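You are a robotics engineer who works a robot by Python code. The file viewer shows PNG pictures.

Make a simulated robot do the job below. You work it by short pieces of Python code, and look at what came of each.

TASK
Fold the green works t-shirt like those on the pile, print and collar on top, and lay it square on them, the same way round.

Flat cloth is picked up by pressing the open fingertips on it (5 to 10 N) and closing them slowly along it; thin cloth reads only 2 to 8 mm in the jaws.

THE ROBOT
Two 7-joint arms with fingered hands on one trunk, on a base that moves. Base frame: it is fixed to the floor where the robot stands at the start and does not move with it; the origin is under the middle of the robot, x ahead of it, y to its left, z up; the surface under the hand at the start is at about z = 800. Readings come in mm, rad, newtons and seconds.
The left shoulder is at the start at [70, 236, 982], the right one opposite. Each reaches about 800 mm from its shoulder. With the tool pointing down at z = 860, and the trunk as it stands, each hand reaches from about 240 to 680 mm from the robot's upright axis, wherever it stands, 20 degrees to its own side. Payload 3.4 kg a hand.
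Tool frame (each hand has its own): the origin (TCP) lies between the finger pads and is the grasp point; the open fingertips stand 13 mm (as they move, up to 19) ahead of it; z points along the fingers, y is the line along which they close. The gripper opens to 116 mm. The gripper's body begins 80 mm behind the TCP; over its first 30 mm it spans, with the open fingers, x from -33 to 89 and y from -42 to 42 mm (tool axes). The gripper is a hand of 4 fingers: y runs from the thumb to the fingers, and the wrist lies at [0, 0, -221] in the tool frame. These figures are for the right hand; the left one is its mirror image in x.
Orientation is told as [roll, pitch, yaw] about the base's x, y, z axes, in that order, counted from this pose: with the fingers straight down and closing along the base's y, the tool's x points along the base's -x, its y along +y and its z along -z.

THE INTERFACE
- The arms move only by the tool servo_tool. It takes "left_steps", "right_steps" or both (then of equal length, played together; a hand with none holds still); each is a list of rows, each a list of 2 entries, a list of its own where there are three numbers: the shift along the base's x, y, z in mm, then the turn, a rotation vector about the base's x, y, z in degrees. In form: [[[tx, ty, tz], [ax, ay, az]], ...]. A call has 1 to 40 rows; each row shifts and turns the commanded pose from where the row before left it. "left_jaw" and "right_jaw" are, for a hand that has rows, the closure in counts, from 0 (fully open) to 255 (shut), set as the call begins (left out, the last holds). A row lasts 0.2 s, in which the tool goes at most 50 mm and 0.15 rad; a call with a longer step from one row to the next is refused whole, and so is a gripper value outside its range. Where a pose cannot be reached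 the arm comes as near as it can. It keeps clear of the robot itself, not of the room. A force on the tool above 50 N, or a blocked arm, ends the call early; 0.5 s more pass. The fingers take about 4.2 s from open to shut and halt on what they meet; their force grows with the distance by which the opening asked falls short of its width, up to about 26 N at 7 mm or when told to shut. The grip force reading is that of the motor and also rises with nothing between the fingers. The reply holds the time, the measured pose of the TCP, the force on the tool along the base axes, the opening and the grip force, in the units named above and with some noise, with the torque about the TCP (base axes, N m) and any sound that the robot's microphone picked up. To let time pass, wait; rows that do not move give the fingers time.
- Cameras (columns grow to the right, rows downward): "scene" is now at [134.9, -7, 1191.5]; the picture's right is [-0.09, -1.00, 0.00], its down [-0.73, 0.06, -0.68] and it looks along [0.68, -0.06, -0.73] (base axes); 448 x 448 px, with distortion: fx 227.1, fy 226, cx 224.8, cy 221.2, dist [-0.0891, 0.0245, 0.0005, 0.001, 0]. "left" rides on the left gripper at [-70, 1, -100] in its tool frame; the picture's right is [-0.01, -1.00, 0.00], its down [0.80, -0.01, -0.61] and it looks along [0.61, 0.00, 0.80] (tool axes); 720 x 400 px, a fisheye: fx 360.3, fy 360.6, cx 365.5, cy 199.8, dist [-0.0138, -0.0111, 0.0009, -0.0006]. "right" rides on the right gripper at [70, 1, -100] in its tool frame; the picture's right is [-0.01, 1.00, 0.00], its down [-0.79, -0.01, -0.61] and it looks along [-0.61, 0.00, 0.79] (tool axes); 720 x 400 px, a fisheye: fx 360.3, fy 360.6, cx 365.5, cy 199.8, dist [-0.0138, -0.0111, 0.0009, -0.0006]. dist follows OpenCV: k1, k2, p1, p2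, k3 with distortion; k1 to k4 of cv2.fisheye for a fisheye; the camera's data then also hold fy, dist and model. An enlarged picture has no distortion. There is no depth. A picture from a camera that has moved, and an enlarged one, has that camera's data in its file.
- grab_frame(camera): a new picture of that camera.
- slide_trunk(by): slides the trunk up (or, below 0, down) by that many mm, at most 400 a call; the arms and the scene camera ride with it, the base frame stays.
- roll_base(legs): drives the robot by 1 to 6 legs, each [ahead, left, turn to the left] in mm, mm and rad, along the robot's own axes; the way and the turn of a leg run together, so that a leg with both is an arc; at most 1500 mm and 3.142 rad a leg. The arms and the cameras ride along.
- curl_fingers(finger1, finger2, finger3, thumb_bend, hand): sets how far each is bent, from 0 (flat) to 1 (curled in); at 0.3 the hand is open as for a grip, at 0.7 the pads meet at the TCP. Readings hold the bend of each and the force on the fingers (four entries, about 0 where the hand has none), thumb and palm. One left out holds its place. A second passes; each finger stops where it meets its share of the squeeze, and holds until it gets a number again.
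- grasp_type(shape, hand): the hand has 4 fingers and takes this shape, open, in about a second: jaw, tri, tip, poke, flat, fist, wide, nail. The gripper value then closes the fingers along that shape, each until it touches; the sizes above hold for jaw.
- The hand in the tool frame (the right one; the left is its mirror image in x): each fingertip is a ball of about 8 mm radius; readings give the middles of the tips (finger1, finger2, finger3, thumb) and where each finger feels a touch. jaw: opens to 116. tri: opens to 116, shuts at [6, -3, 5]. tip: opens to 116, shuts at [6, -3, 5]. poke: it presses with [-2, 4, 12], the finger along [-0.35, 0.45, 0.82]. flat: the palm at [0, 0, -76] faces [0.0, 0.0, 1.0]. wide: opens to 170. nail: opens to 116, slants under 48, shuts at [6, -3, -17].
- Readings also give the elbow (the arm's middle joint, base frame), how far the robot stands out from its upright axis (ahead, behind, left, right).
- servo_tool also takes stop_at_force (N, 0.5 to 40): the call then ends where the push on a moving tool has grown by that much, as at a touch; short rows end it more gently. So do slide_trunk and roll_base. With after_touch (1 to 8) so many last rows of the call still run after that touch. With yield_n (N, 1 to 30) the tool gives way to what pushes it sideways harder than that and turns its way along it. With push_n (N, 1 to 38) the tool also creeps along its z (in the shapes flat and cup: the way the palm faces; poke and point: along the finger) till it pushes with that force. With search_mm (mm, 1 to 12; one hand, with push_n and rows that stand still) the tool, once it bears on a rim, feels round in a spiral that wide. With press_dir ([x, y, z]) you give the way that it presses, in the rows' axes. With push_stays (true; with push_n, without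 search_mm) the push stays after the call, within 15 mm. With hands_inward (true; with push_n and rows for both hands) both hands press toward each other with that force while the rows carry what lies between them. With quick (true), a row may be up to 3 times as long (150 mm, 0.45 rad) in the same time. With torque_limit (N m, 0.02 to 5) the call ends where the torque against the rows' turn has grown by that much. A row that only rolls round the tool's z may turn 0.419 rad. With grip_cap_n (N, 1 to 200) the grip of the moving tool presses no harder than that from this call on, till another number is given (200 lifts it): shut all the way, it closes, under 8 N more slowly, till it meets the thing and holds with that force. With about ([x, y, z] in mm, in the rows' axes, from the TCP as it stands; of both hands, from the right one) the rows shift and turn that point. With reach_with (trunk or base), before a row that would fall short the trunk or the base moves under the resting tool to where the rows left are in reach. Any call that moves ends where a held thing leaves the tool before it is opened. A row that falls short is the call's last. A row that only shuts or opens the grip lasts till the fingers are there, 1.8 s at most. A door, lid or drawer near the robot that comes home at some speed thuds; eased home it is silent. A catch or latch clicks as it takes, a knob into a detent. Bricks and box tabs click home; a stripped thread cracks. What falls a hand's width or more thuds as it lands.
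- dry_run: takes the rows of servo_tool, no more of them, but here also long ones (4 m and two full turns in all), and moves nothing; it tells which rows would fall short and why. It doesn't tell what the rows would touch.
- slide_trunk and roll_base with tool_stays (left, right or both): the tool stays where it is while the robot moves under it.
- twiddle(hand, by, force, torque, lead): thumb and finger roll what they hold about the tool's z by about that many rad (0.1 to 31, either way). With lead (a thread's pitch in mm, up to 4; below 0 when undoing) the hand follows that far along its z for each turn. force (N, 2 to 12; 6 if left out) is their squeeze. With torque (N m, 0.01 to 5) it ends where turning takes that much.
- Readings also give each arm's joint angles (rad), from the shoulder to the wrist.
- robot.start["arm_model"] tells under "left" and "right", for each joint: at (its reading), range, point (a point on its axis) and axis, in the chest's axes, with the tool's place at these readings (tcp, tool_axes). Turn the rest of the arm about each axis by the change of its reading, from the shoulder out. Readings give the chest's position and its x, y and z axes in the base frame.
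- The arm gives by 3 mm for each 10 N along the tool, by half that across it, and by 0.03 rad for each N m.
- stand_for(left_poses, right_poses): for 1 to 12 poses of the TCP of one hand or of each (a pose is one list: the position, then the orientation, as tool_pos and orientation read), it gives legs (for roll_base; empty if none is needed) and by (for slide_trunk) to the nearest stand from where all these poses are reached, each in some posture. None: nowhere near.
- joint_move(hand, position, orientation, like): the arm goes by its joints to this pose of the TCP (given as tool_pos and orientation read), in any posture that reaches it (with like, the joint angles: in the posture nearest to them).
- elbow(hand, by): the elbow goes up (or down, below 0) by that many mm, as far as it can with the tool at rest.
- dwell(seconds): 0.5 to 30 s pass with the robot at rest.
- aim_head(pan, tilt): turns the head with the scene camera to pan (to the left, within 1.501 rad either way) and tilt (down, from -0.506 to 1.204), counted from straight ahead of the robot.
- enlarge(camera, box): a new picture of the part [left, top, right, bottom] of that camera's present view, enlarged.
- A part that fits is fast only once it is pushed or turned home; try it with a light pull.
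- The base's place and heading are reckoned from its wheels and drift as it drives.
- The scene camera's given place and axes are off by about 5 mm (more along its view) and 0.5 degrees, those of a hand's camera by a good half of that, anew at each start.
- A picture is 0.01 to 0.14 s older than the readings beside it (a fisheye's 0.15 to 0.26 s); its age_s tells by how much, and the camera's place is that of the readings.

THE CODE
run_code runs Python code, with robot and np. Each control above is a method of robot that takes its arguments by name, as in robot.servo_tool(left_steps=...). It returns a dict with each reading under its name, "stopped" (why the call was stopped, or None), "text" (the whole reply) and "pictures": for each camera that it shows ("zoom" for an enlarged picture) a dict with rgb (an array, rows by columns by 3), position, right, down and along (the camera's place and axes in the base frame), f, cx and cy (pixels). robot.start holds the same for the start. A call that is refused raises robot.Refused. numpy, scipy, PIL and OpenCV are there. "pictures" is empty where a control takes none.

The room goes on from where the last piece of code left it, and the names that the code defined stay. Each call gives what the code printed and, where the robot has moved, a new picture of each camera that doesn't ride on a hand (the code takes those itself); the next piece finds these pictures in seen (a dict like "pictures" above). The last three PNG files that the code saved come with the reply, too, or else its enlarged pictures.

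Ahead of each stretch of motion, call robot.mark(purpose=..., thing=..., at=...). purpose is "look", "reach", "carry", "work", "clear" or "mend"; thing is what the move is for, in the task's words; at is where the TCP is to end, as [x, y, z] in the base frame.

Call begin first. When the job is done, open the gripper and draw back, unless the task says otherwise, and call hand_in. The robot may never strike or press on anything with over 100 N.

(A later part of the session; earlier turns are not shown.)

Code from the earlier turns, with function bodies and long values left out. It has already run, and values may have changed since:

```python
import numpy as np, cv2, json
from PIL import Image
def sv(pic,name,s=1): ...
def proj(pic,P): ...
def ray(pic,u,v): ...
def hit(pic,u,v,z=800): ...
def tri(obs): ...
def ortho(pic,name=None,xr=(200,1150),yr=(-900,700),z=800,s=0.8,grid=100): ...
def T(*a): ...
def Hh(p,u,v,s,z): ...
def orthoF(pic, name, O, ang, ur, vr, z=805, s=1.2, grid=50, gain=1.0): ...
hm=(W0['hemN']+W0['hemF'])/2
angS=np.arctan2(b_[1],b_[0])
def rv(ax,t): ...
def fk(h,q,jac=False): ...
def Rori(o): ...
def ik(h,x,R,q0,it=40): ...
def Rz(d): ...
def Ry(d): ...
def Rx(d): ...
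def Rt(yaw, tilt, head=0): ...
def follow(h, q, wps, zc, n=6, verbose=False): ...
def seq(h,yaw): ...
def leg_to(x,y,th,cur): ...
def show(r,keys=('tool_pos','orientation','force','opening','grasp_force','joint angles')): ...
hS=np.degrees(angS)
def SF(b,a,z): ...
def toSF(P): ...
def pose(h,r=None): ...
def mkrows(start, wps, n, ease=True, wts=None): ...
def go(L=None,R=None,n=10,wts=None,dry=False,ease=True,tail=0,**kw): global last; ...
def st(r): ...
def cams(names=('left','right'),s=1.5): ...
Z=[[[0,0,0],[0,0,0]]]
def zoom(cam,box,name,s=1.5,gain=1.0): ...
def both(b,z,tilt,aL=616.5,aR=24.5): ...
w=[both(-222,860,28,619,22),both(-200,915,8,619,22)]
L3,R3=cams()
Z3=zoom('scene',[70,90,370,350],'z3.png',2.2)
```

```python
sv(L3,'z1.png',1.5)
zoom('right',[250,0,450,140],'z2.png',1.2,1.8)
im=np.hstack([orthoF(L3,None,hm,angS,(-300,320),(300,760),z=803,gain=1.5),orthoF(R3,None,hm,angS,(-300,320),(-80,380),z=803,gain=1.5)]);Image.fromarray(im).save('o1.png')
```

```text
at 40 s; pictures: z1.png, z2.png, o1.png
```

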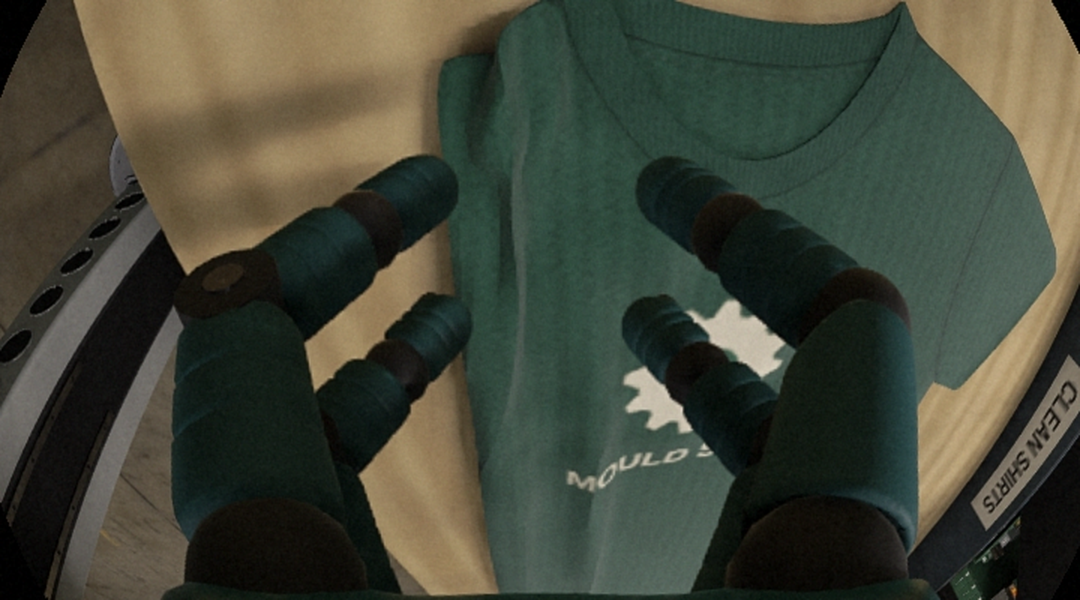

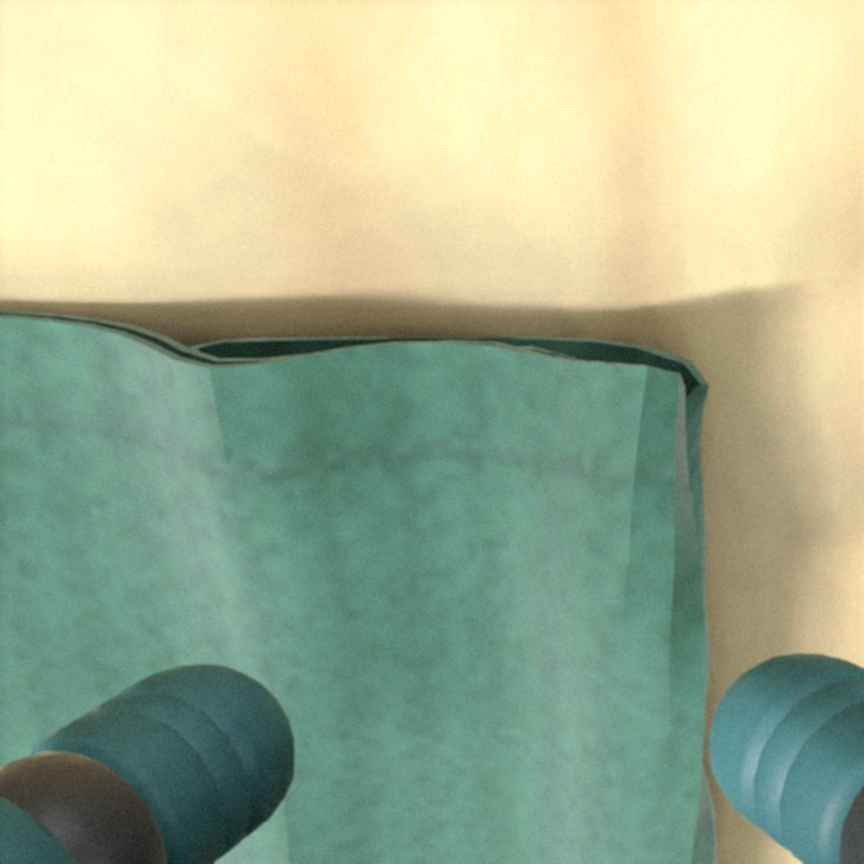

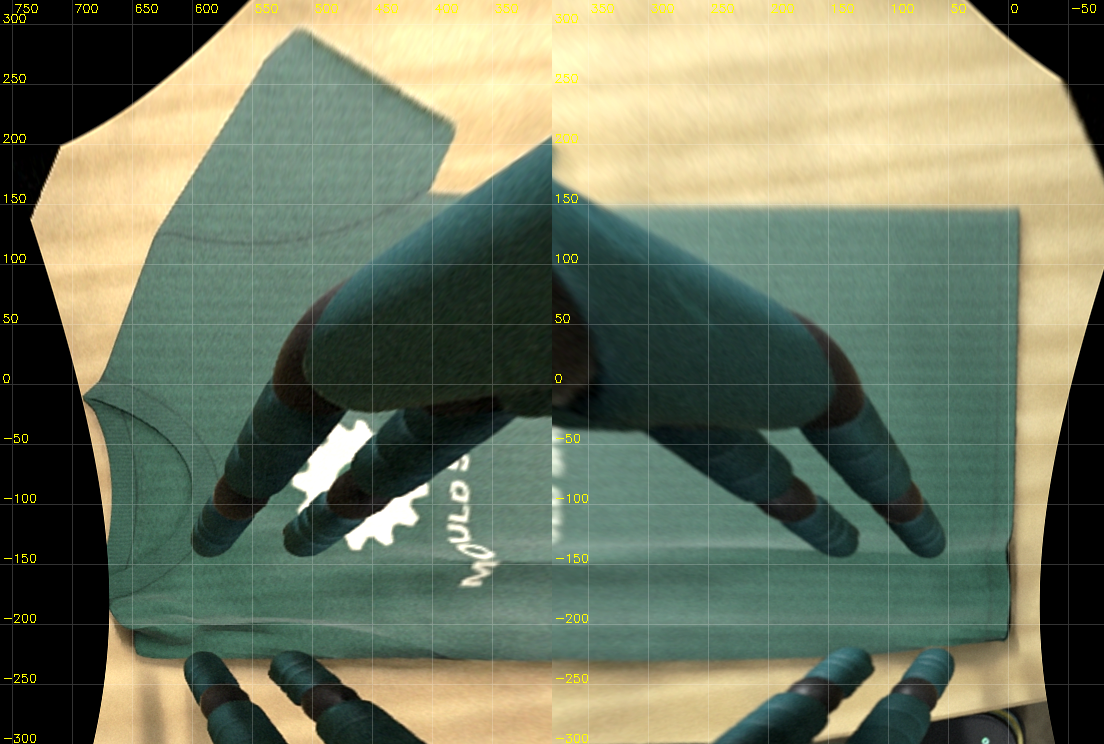

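```python
robot.mark(purpose='reach',thing='green works t-shirt, far fold line at shoulder and hem',at=list(SF(51,613,816)))
r=robot.roll_base(legs=[[160,0,0]]);last=r;st(r)
r=go([(SF(51,613,868),Rt(90,0,hS))],[(SF(47,25,868),Rt(90,0,hS))],n=7,left_jaw=145,right_jaw=145)
L4,R4=cams()
im=np.hstack([orthoF(L4,None,hm,angS,(-300,320),(300,760),z=803,gain=1.5),orthoF(R4,None,hm,angS,(-300,320),(-80,380),z=803,gain=1.5)]);Image.fromarray(im).save('o1.png')
Z4=zoom('scene',[70,110,370,370],'z3.png',2.2)
orthoF(Z4,'o2.png',hm,angS,(-300,380),(-80,760),z=804)
def two(bL,bR,z,tilt,aL,aR): return (SF(bL,aL,z),Rt(90,tilt,hS)),(SF(bR,aR,z),Rt(90,tilt,hS))
w=[two(51,47,816,0,613,25),two(-195,-199,1052,-18,615,23),two(53,49,826,-25,615,23)]
go([x[0] for x in w],[x[1] for x in w],n=30,dry=True)
```

```text
t 42.2 stopped None base [231.6, 132.5, -0.457] chestz 1169.7
  left SF [-39.9 618.1 914.2] ori [-0.14, -0.002, 1.127] F(b,a,z) [1.  0.2 0.2] open 36.5 grip 0.1 q [ 1.83  1.28 -1.97  2.05 -1.68  1.3   0.78]
  right SF [-39.2  21.3 914.6] ori [-0.136, -0.003, 1.126] F(b,a,z) [-0.2 -0.3  0.2] open 37.4 grip 0.0 q [ 1.85  1.21 -2.    2.03  1.48 -1.28 -2.32]
t 44.1 stopped None base [231.7, 132.5, -0.457] chestz 1169.7
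  left SF [ 50.5 612.9 868.4] ori [0.002, 0.0, 1.128] F(b,a,z) [ 0.4 -0.1 -0.1] open 49.7 grip 0.1 q [ 1.65  0.87 -1.93  1.43 -1.48  1.28  0.54]
  right SF [ 45.7  25.8 868. ] ori [-0.002, 0.002, 1.124] F(b,a,z) [-0.6  0.1  0.3] open 49.9 grip 0.1 q [ 1.66  0.83 -1.94  1.44  1.67 -1.27 -2.56]
right hand would fall short: row 30 (row 30: joint 7 at its end (1 is at the shoulder); short by 8.0 mm and 0.0 rad; the last pose is in reach with the trunk moved by -50.0 mm; with reach_with the robot looks for a place from which the rows are in reach)
left fingertips at the last pose, as now bent (base frame): [[832.0, 206.0, 836.0], [816.0, 171.0, 836.0], [870.0, 145.0, 808.0], [886.0, 180.0, 808.0]]
right fingertips at the last pose, as now bent (base frame): [[559.0, -363.0, 837.0], [575.0, -329.0, 836.0], [628.0, -354.0, 810.0], [613.0, -388.0, 809.0]]
at 44 s; pictures: scene, o1.png, z3.png, o2.png
```

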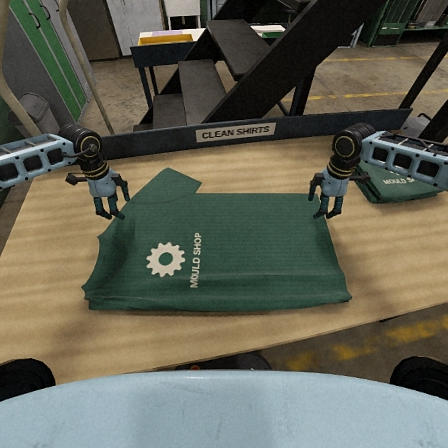

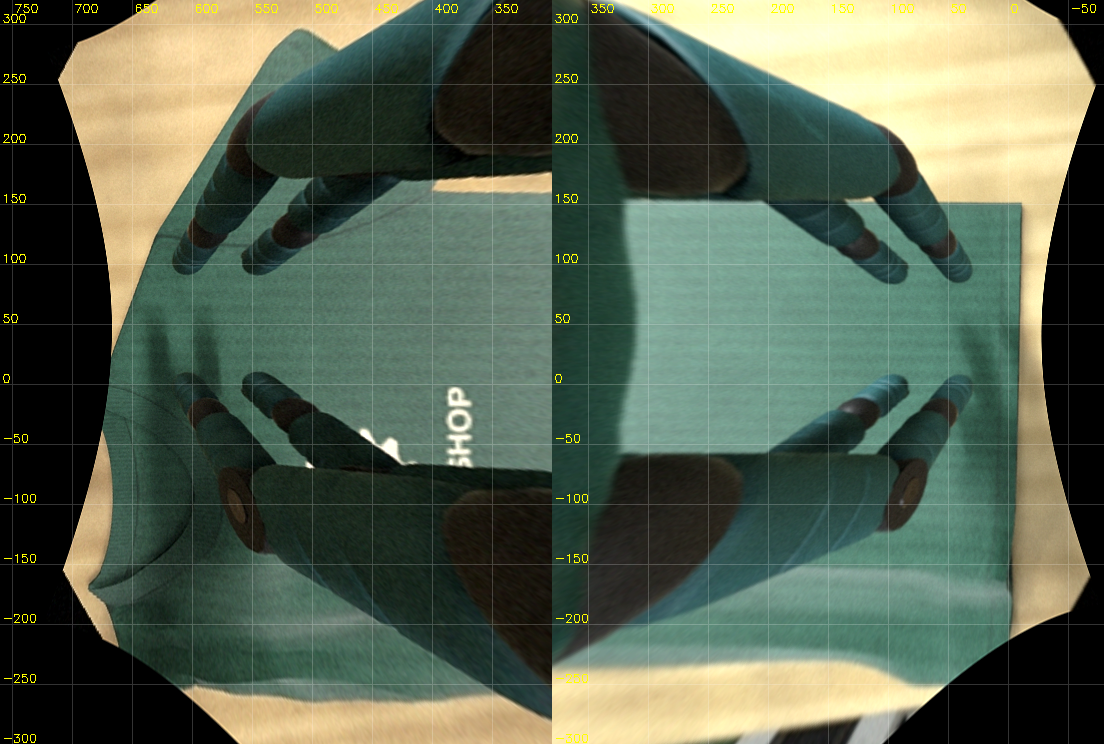

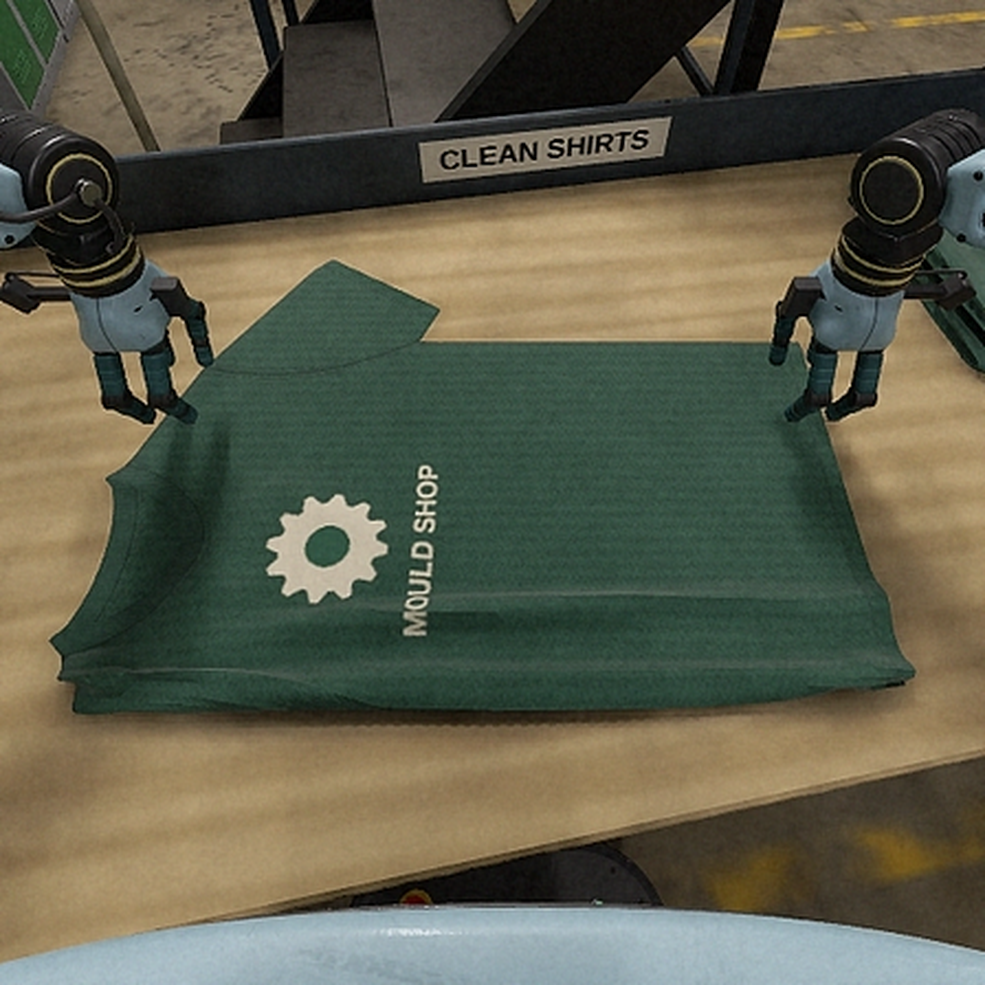

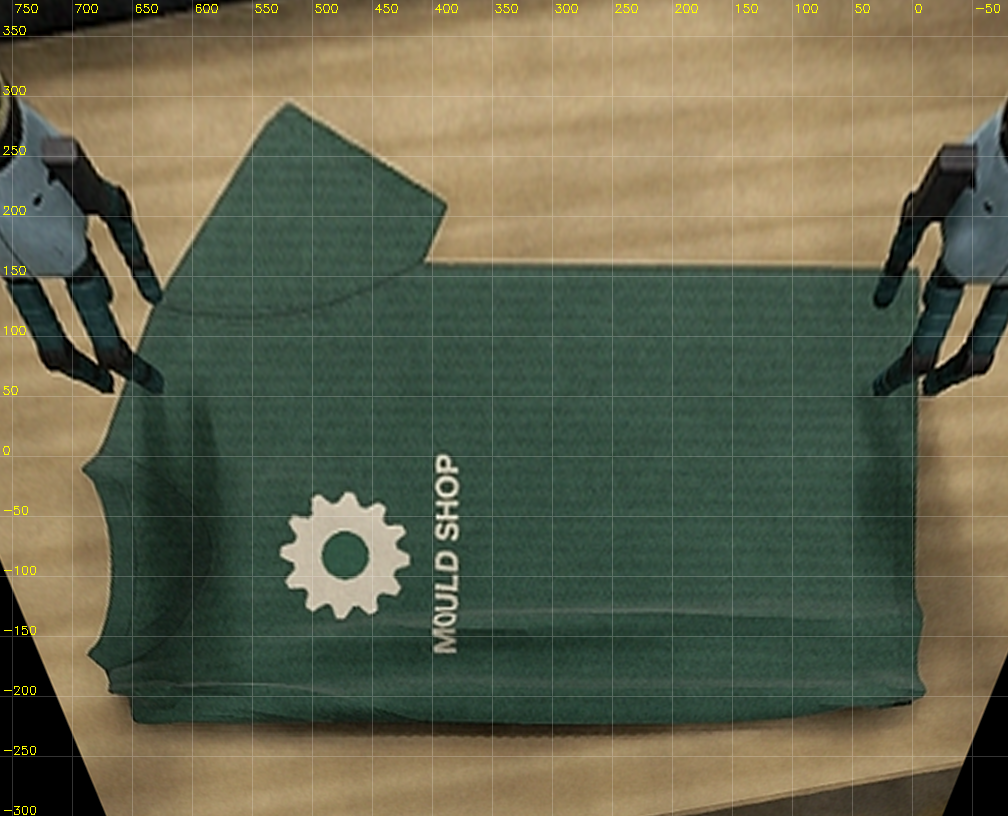

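```python
r=go([(SF(51,613,818),Rt(90,0,hS))],[(SF(48,24,818),Rt(90,0,hS))],n=5)
r=robot.servo_tool(left_steps=Z*6,right_steps=Z*6,push_n=8);last=r;st(r)
robot.mark(purpose='work',thing='green works t-shirt, pinch the far fold line',at=list(SF(51,613,815)))
r=robot.servo_tool(left_steps=Z*10,right_steps=Z*10,push_n=8,left_jaw=255,right_jaw=255);last=r;st(r)
print(r['left_fingertips'],r['right_fingertips'])
zoom('right',[260,20,480,240],'z1.png',1.1,1.8);zoom('left',[240,0,480,240],'z2.png',1.1,1.8);Z4=zoom('scene',[70,110,370,370],'z3.png',2.2)
```

```text
t 45.7 stopped None base [231.7, 132.5, -0.457] chestz 1170.4
  left SF [ 50.5 613.1 818. ] ori [-0.002, 0.0, 1.127] F(b,a,z) [0.2 0.1 0.2] open 49.7 grip 0.0 q [ 1.54  0.83 -1.95  1.36 -1.5   1.18  0.53]
  right SF [ 47.8  23.3 818.4] ori [-0.003, 0.002, 1.124] F(b,a,z) [0.4 0.1 0.6] open 49.9 grip 0.1 q [ 1.57  0.78 -1.98  1.36  1.65 -1.16 -2.58]
t 47.4 stopped None base [231.7, 132.5, -0.457] chestz 1170.5
  left SF [ 50.1 613.1 814.9] ori [-0.002, 0.002, 1.127] F(b,a,z) [1.  0.6 6.8] open 50.2 grip 0.1 q [ 1.53  0.82 -1.95  1.34 -1.5   1.17  0.52]
  right SF [ 47.9  23.4 815.1] ori [-0.002, 0.002, 1.128] F(b,a,z) [ 0.6 -0.7  7.9] open 49.9 grip 0.1 q [ 1.56  0.77 -1.98  1.34  1.66 -1.16 -2.59]
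t 52.1 stopped None base [231.7, 132.5, -0.457] chestz 1170.5
  left SF [ 49.9 612.9 813.8] ori [0.0, -0.002, 1.127] F(b,a,z) [-0.8  0.2  8.2] open 4.0 grip 26.2 q [ 1.53  0.82 -1.95  1.34 -1.5   1.17  0.52]
  right SF [ 48.3  23.6 816.2] ori [-0.004, 0.0, 1.126] F(b,a,z) [1.  1.5 7.8] open 0.0 grip 26.1 q [ 1.56  0.77 -1.97  1.34  1.66 -1.16 -2.59]
[[-18.9, 16.6, 3.8], [19.3, 13.6, 2.3], [19.4, -3.4, 1.0], [-17.7, -0.9, 3.0]] [[18.6, 10.9, 4.7], [-19.7, 11.4, 5.2], [-18.6, -6.8, 4.9], [17.9, -5.4, 4.5]]
at 53 s; pictures: scene, z1.png, z2.png, z3.png
```

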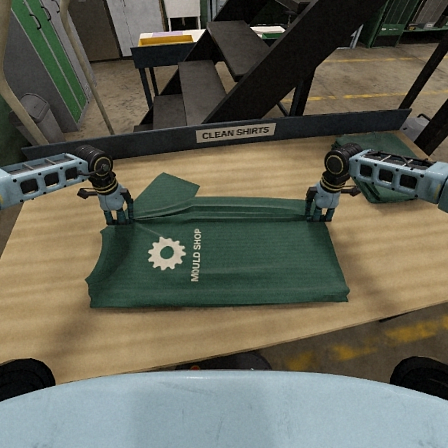

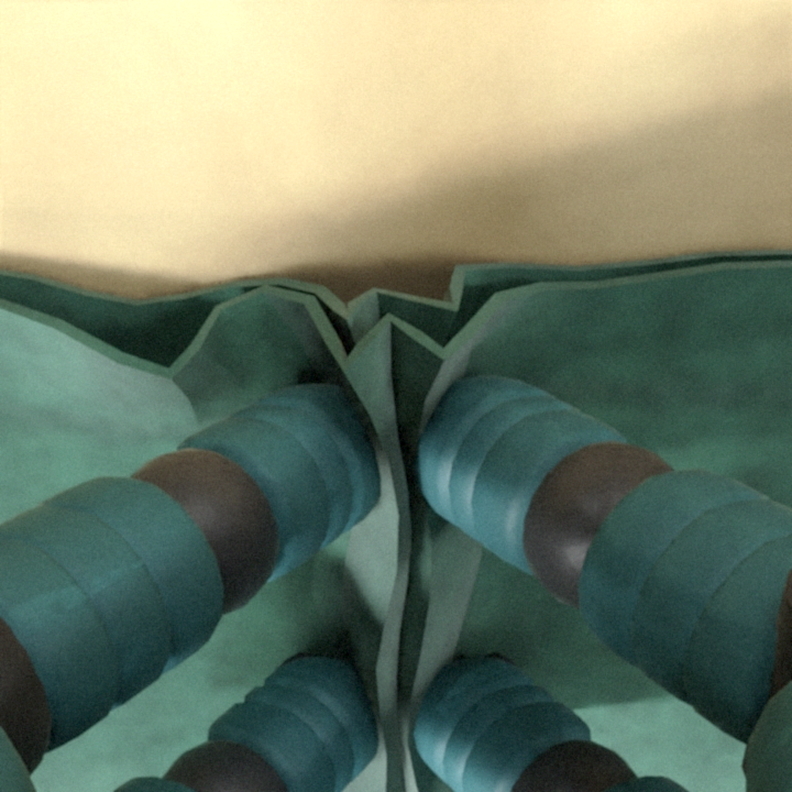

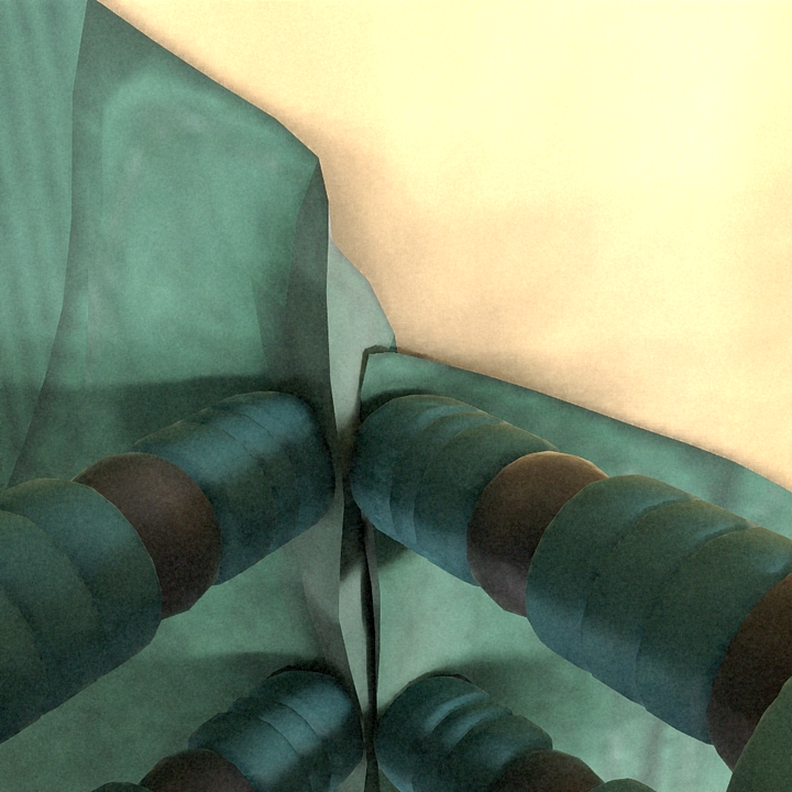

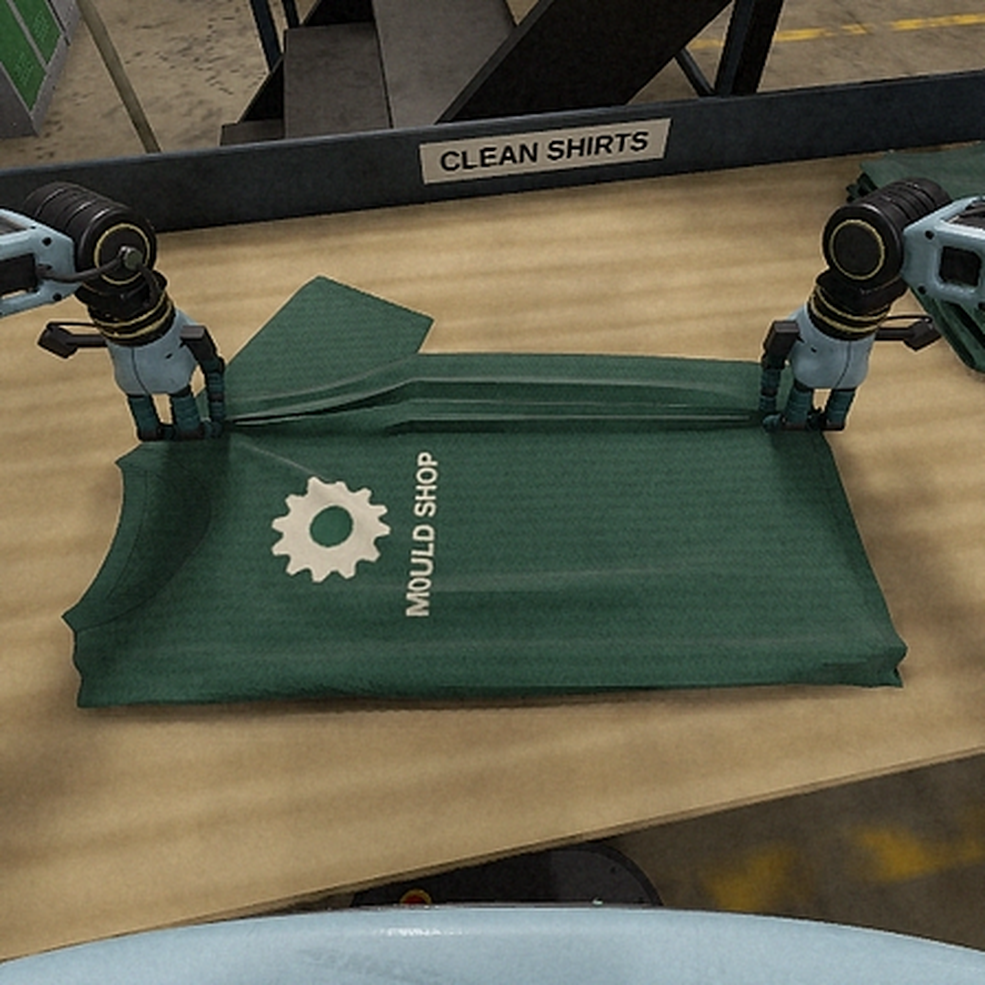

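```python
robot.mark(purpose='work',thing='green works t-shirt, fold the far side under',at=list(SF(-190,615,1052)))
w=[two(45,43,832,0,613.5,23),two(-25,-27,905,-6,614.5,22)]
r=go([x[0] for x in w],[x[1] for x in w],n=9)
L4,R4=cams();Z4=zoom('scene',[70,100,370,360],'z3.png',2.2)
```

```text
t 55.7 stopped None base [231.7, 132.5, -0.457] chestz 1170.4
  left SF [-24.4 614.6 901.7] ori [0.098, 0.003, 1.126] F(b,a,z) [ 0.5 -0.8 -0.5] open 3.7 grip 25.7 q [ 1.72  1.07 -1.9   1.73 -1.47  1.44  0.64]
  right SF [-26.7  21.8 901.2] ori [0.106, 0.0, 1.126] F(b,a,z) [ 0.7  1.7 -0.2] open 0.0 grip 25.6 q [ 1.74  1.01 -1.92  1.72  1.69 -1.43 -2.47]
at 56 s; pictures: scene, left.png, right.png, z3.png
```

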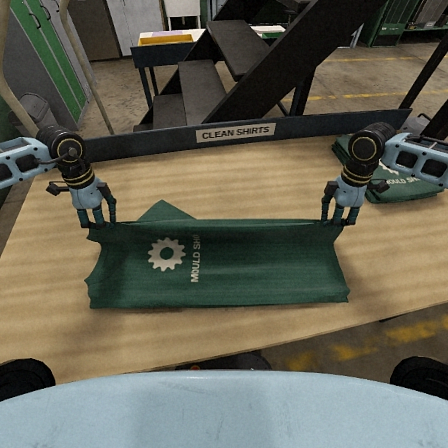

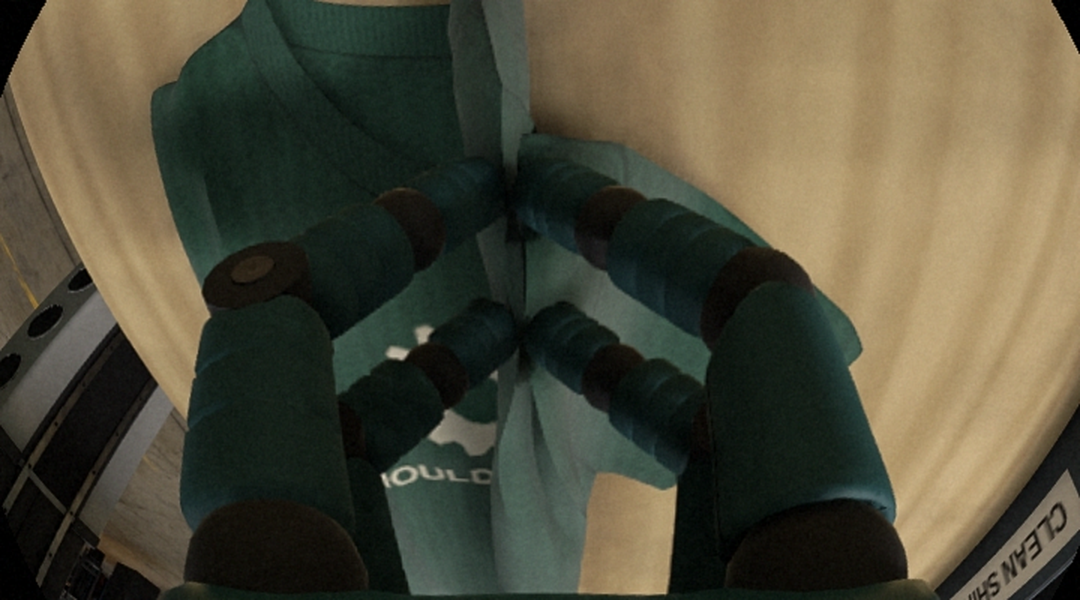

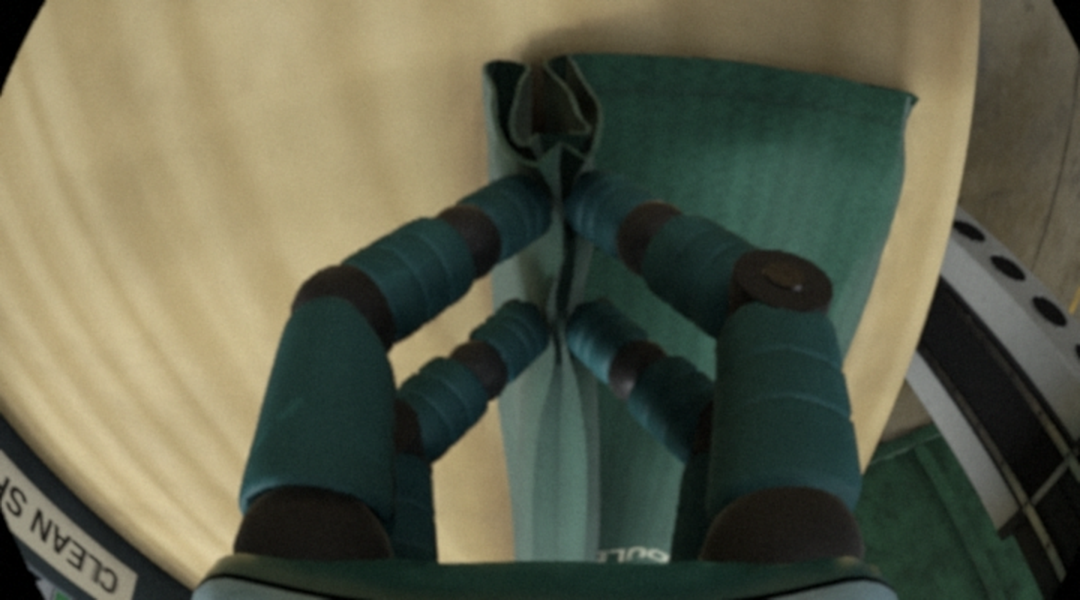

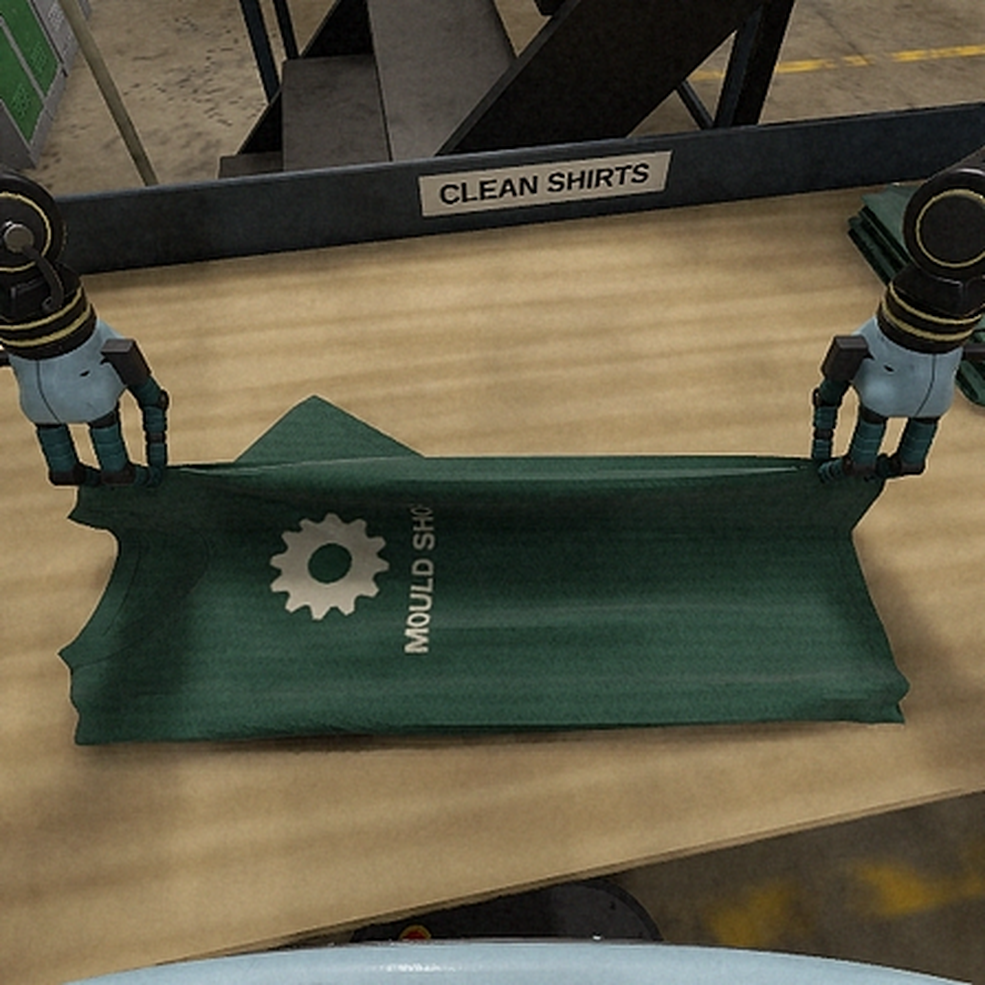

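```python
w=[two(-178,-180,1050,-18,615.5,21.5)]
d=go([x[0] for x in w],[x[1] for x in w],n=12,dry=True)
if 'every row is in reach' in d['text']:
    r=go([x[0] for x in w],[x[1] for x in w],n=12)
    L4,R4=cams();Z4=zoom('scene',[40,100,400,400],'z3.png',2.2)
```

```text
every row is in reach
left fingertips at the last pose, as now bent (base frame): [[639.0, 298.0, 1052.0], [625.0, 263.0, 1052.0], [640.0, 255.0, 1048.0], [653.0, 290.0, 1047.0]]
right fingertips at the last pose, as now bent (base frame): [[368.0, -273.0, 1049.0], [384.0, -239.0, 1049.0], [400.0, -247.0, 1043.0], [383.0, -280.0, 1043.0]]
t 59.4 stopped None base [231.7, 132.5, -0.457] chestz 1170.6
  left SF [-177.   615.2 1050.1] ori [0.316, 0.002, 1.129] F(b,a,z) [ 0.2 -1.2 -0.7] open 3.7 grip 26.2 q [ 1.98  1.37 -1.7   2.15 -1.11  1.96  0.88]
  right SF [-180.2   21.8 1049.9] ori [0.316, -0.003, 1.126] F(b,a,z) [ 0.9  1.8 -0.3] open 0.0 grip 26.1 q [ 2.02  1.32 -1.75  2.16  2.06 -1.92 -2.24]
at 61 s; pictures: scene, left.png, right.png, z3.png
```

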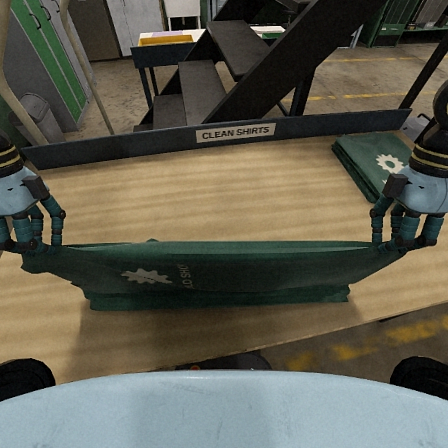

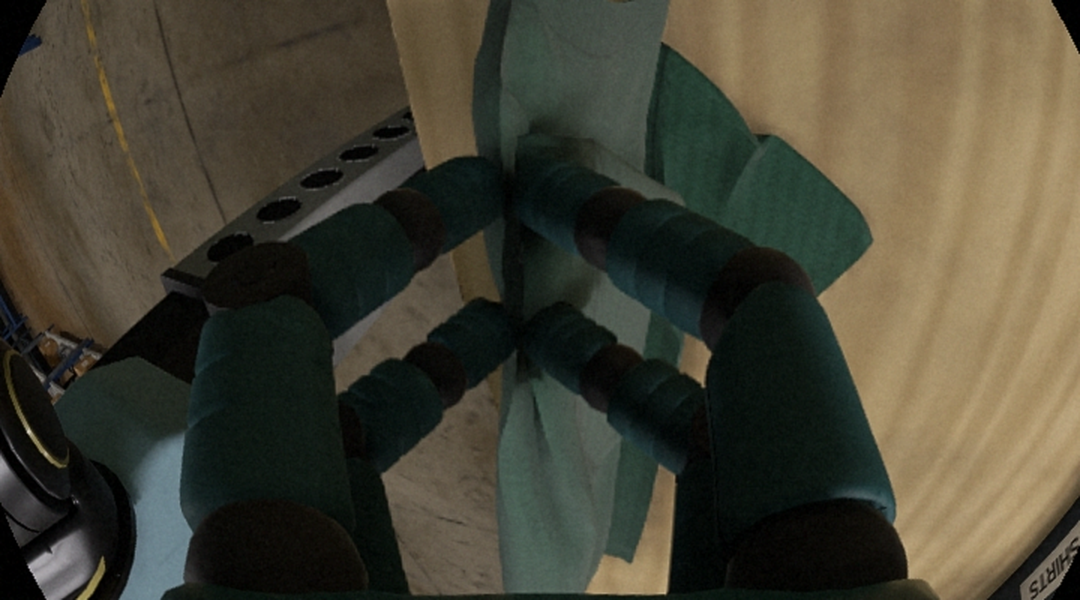

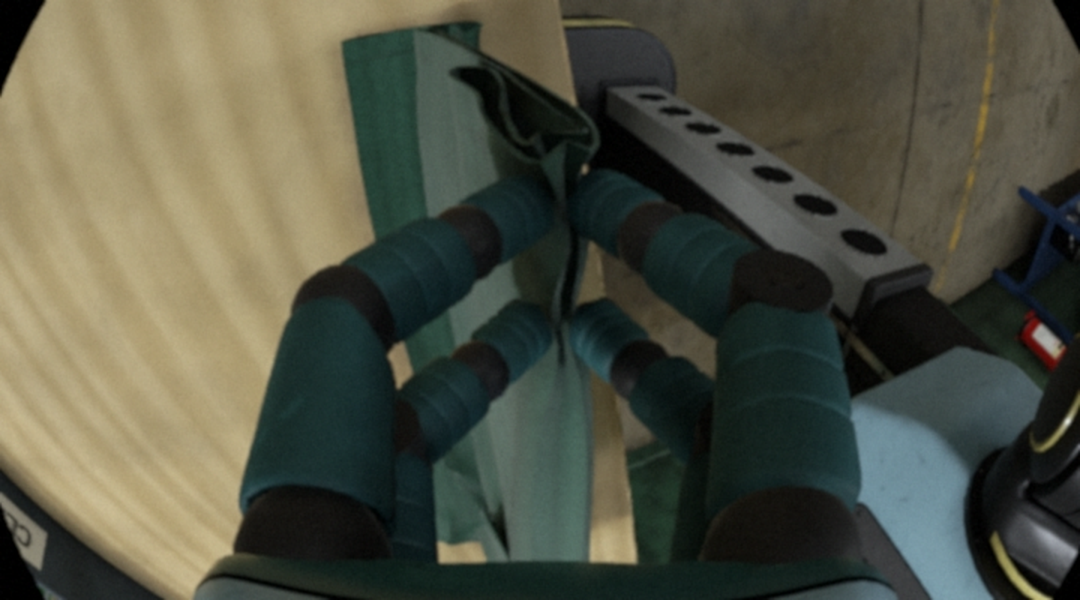

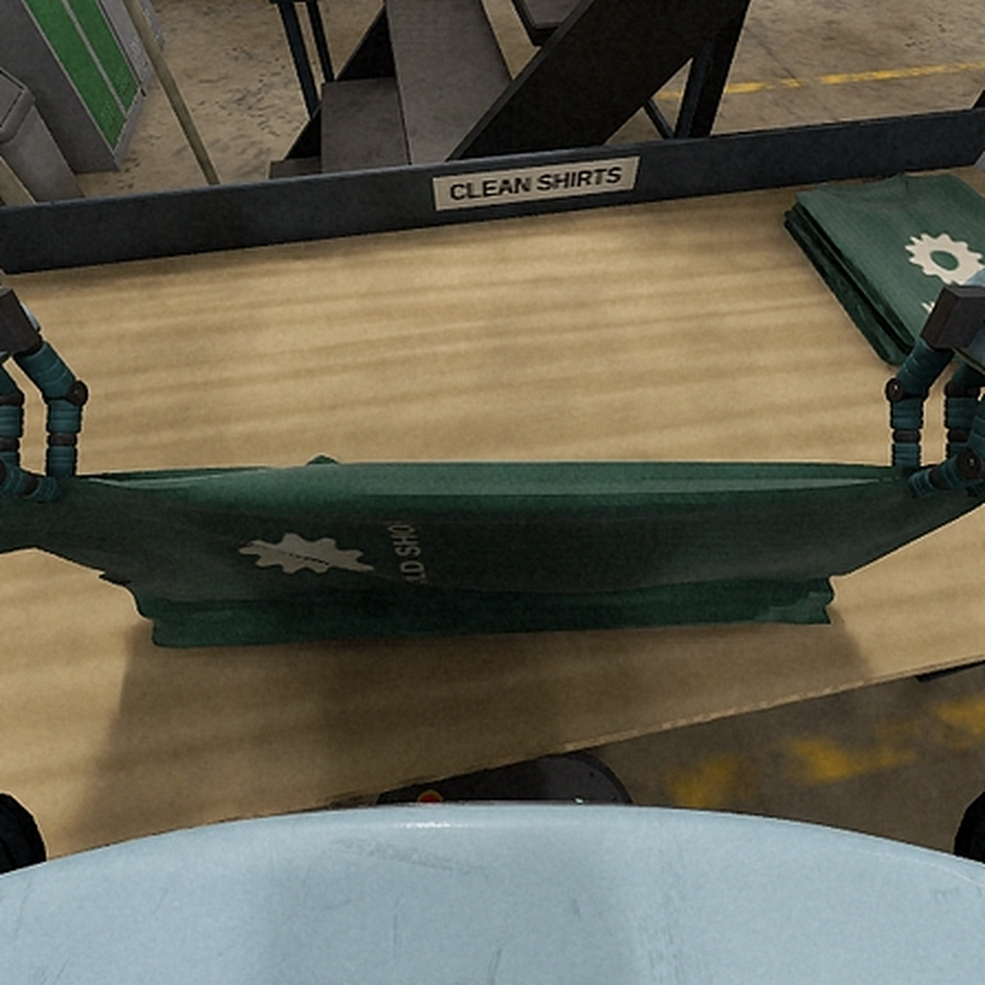

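```python
for nm,(u,v) in dict(tip=(872,240),wr=(775,137),sh=(662,43),hem=(632,560)).items(): print(nm,toSF(Hh(L4,u,v,1.5,804)))
print('R flap corner',toSF(Hh(R4,344,42,1.5,804)),'R fold',toSF(Hh(R4,480,22,1.5,808)))
for z in (815,840,870,900,950): print(z,toSF(Hh(L4,685,205,1.5,z)),toSF(Hh(L4,620,145,1.5,z)))
for b in (-180,-160,-140,-120): print(b,proj(L4,SF(b,520,830))*1.5,proj(R4,SF(b,520,830))*1.5,proj(L4,SF(b,395,900))*1.5)
zl=zoom('left',[320,0,620,300],'z1.png',1.4,2.0);zr=zoom('right',[250,230,400,380],'z2.png',1.2,2.0)
orthoF(L4,'o1.png',hm,angS,(-300,120),(-80,760),z=804,gain=1.8)
```

```text
tip [-19.18 522.15 804.  ]
wr [-105.09  579.11  804.  ]
sh [-184.22  628.1   804.  ]
hem [-129.31   -8.31  804.  ]
R flap corner [-132.17    0.37  804.  ] R fold [-216.19   -0.91  808.  ]
815 [-156.75  523.25  815.  ] [-204.43  558.51  815.  ]
840 [-156.    535.48  840.  ] [-200.07  568.07  840.  ]
870 [-155.09  550.16  870.  ] [-194.83  579.55  870.  ]
900 [-154.19  564.84  900.  ] [-189.59  591.03  900.  ]
950 [-152.67  589.31  950.  ] [-180.87  610.16  950.  ]
-180 [647.1 212.6] [492.26 524.27] [607.6  417.74]
-160 [676.96 218.11] [475.78 528.31] [635.32 424.18]
-140 [706.87 223.87] [459.27 532.22] [663.16 430.45]
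-120 [736.63 229.84] [442.75 535.98] [690.95 436.51]
at 61 s; pictures: z1.png, z2.png, o1.png
```

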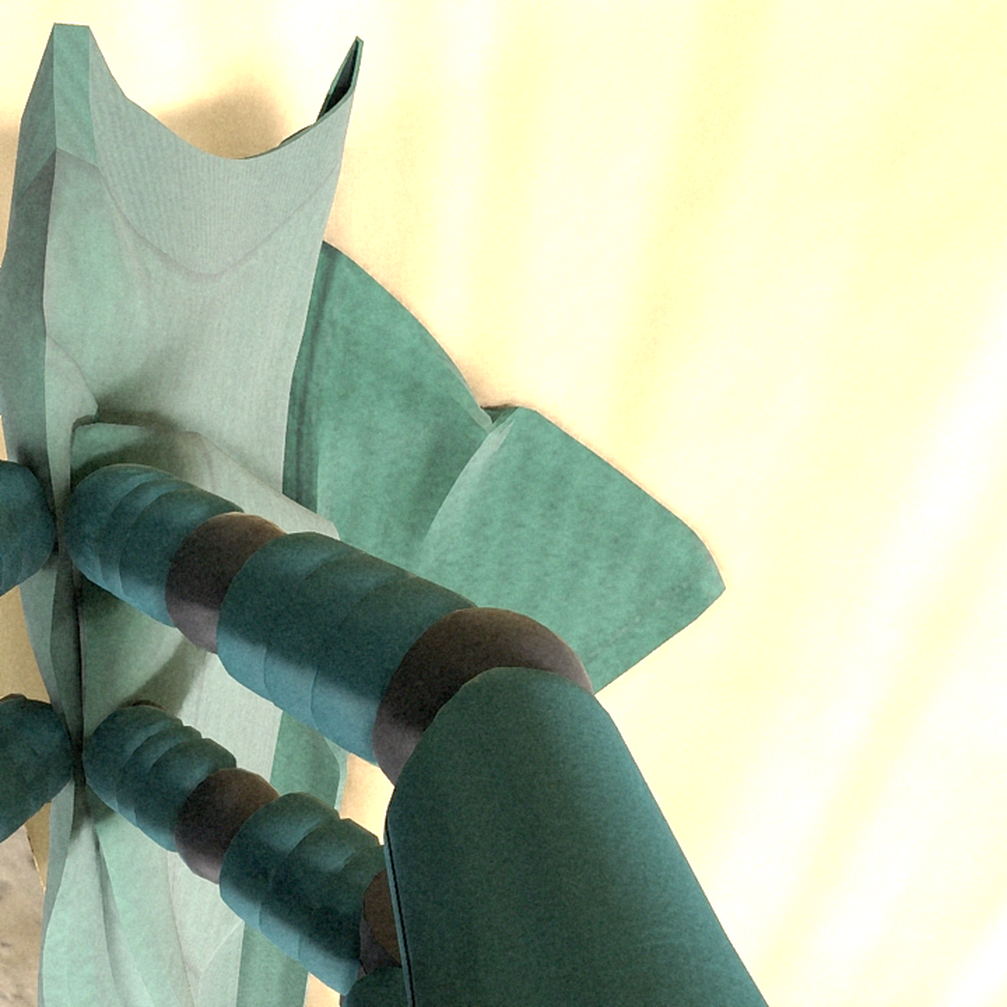

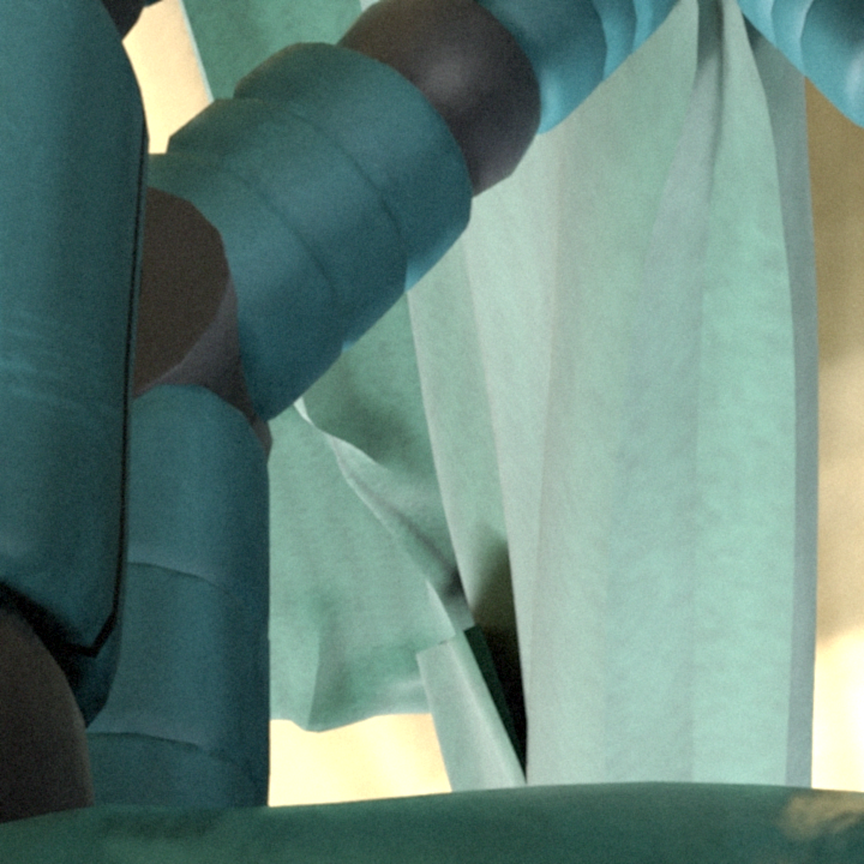

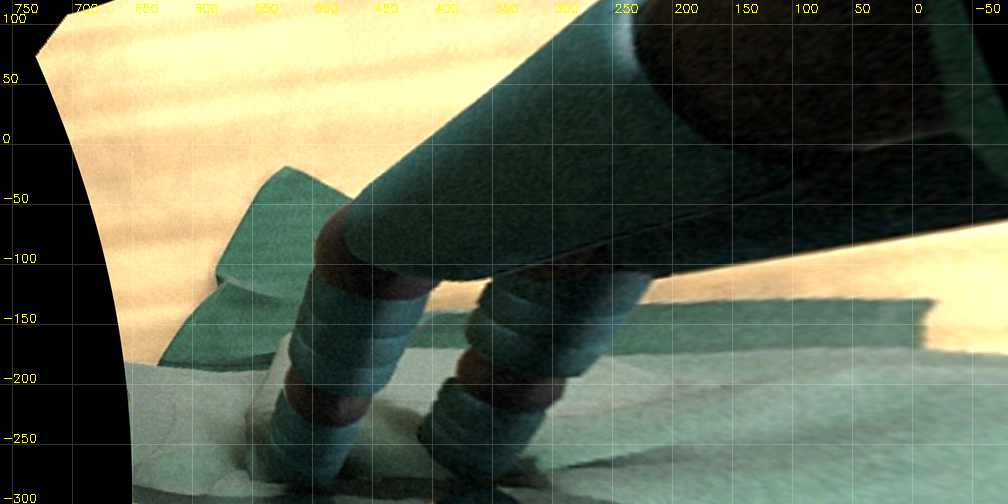

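```python
robot.mark(purpose='work',thing='green works t-shirt, lay the far side under',at=list(SF(54,615,824)))
w=[two(-196,-196,1047,-15,615.5,21.5),two(-194,-195,1033,-15,615.5,21.5),two(-140,-142,1011,-18,615.5,21.5),two(-70,-72,948,-20,615.5,21.5)]
d=go([x[0] for x in w],[x[1] for x in w],n=16,dry=True)
if 'every row is in reach' in d['text']:
    r=go([x[0] for x in w],[x[1] for x in w],n=16)
    L4,R4=cams();Z4=zoom('scene',[40,100,400,400],'z3.png',2.2)
```

```text
every row is in reach
left fingertips at the last pose, as now bent (base frame): [[736.0, 252.0, 949.0], [722.0, 217.0, 950.0], [736.0, 210.0, 946.0], [750.0, 244.0, 944.0]]
right fingertips at the last pose, as now bent (base frame): [[465.0, -320.0, 948.0], [481.0, -286.0, 947.0], [497.0, -293.0, 941.0], [480.0, -326.0, 942.0]]
t 64.5 stopped None base [231.7, 132.5, -0.457] chestz 1169.5
  left SF [-70.  615.9 947.3] ori [0.347, -0.005, 1.124] F(b,a,z) [ 0.2 -1.2 -0.3] open 3.7 grip 25.7 q [ 1.79  1.05 -1.88  1.7  -1.28  1.72  0.64]
  right SF [-71.8  21.7 948.3] ori [0.347, -0.002, 1.127] F(b,a,z) [0.5 2.1 0.1] open 0.0 grip 26.0 q [ 1.83  1.   -1.94  1.7   1.9  -1.68 -2.49]
at 65 s; pictures: scene, left.png, right.png, z3.png
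```

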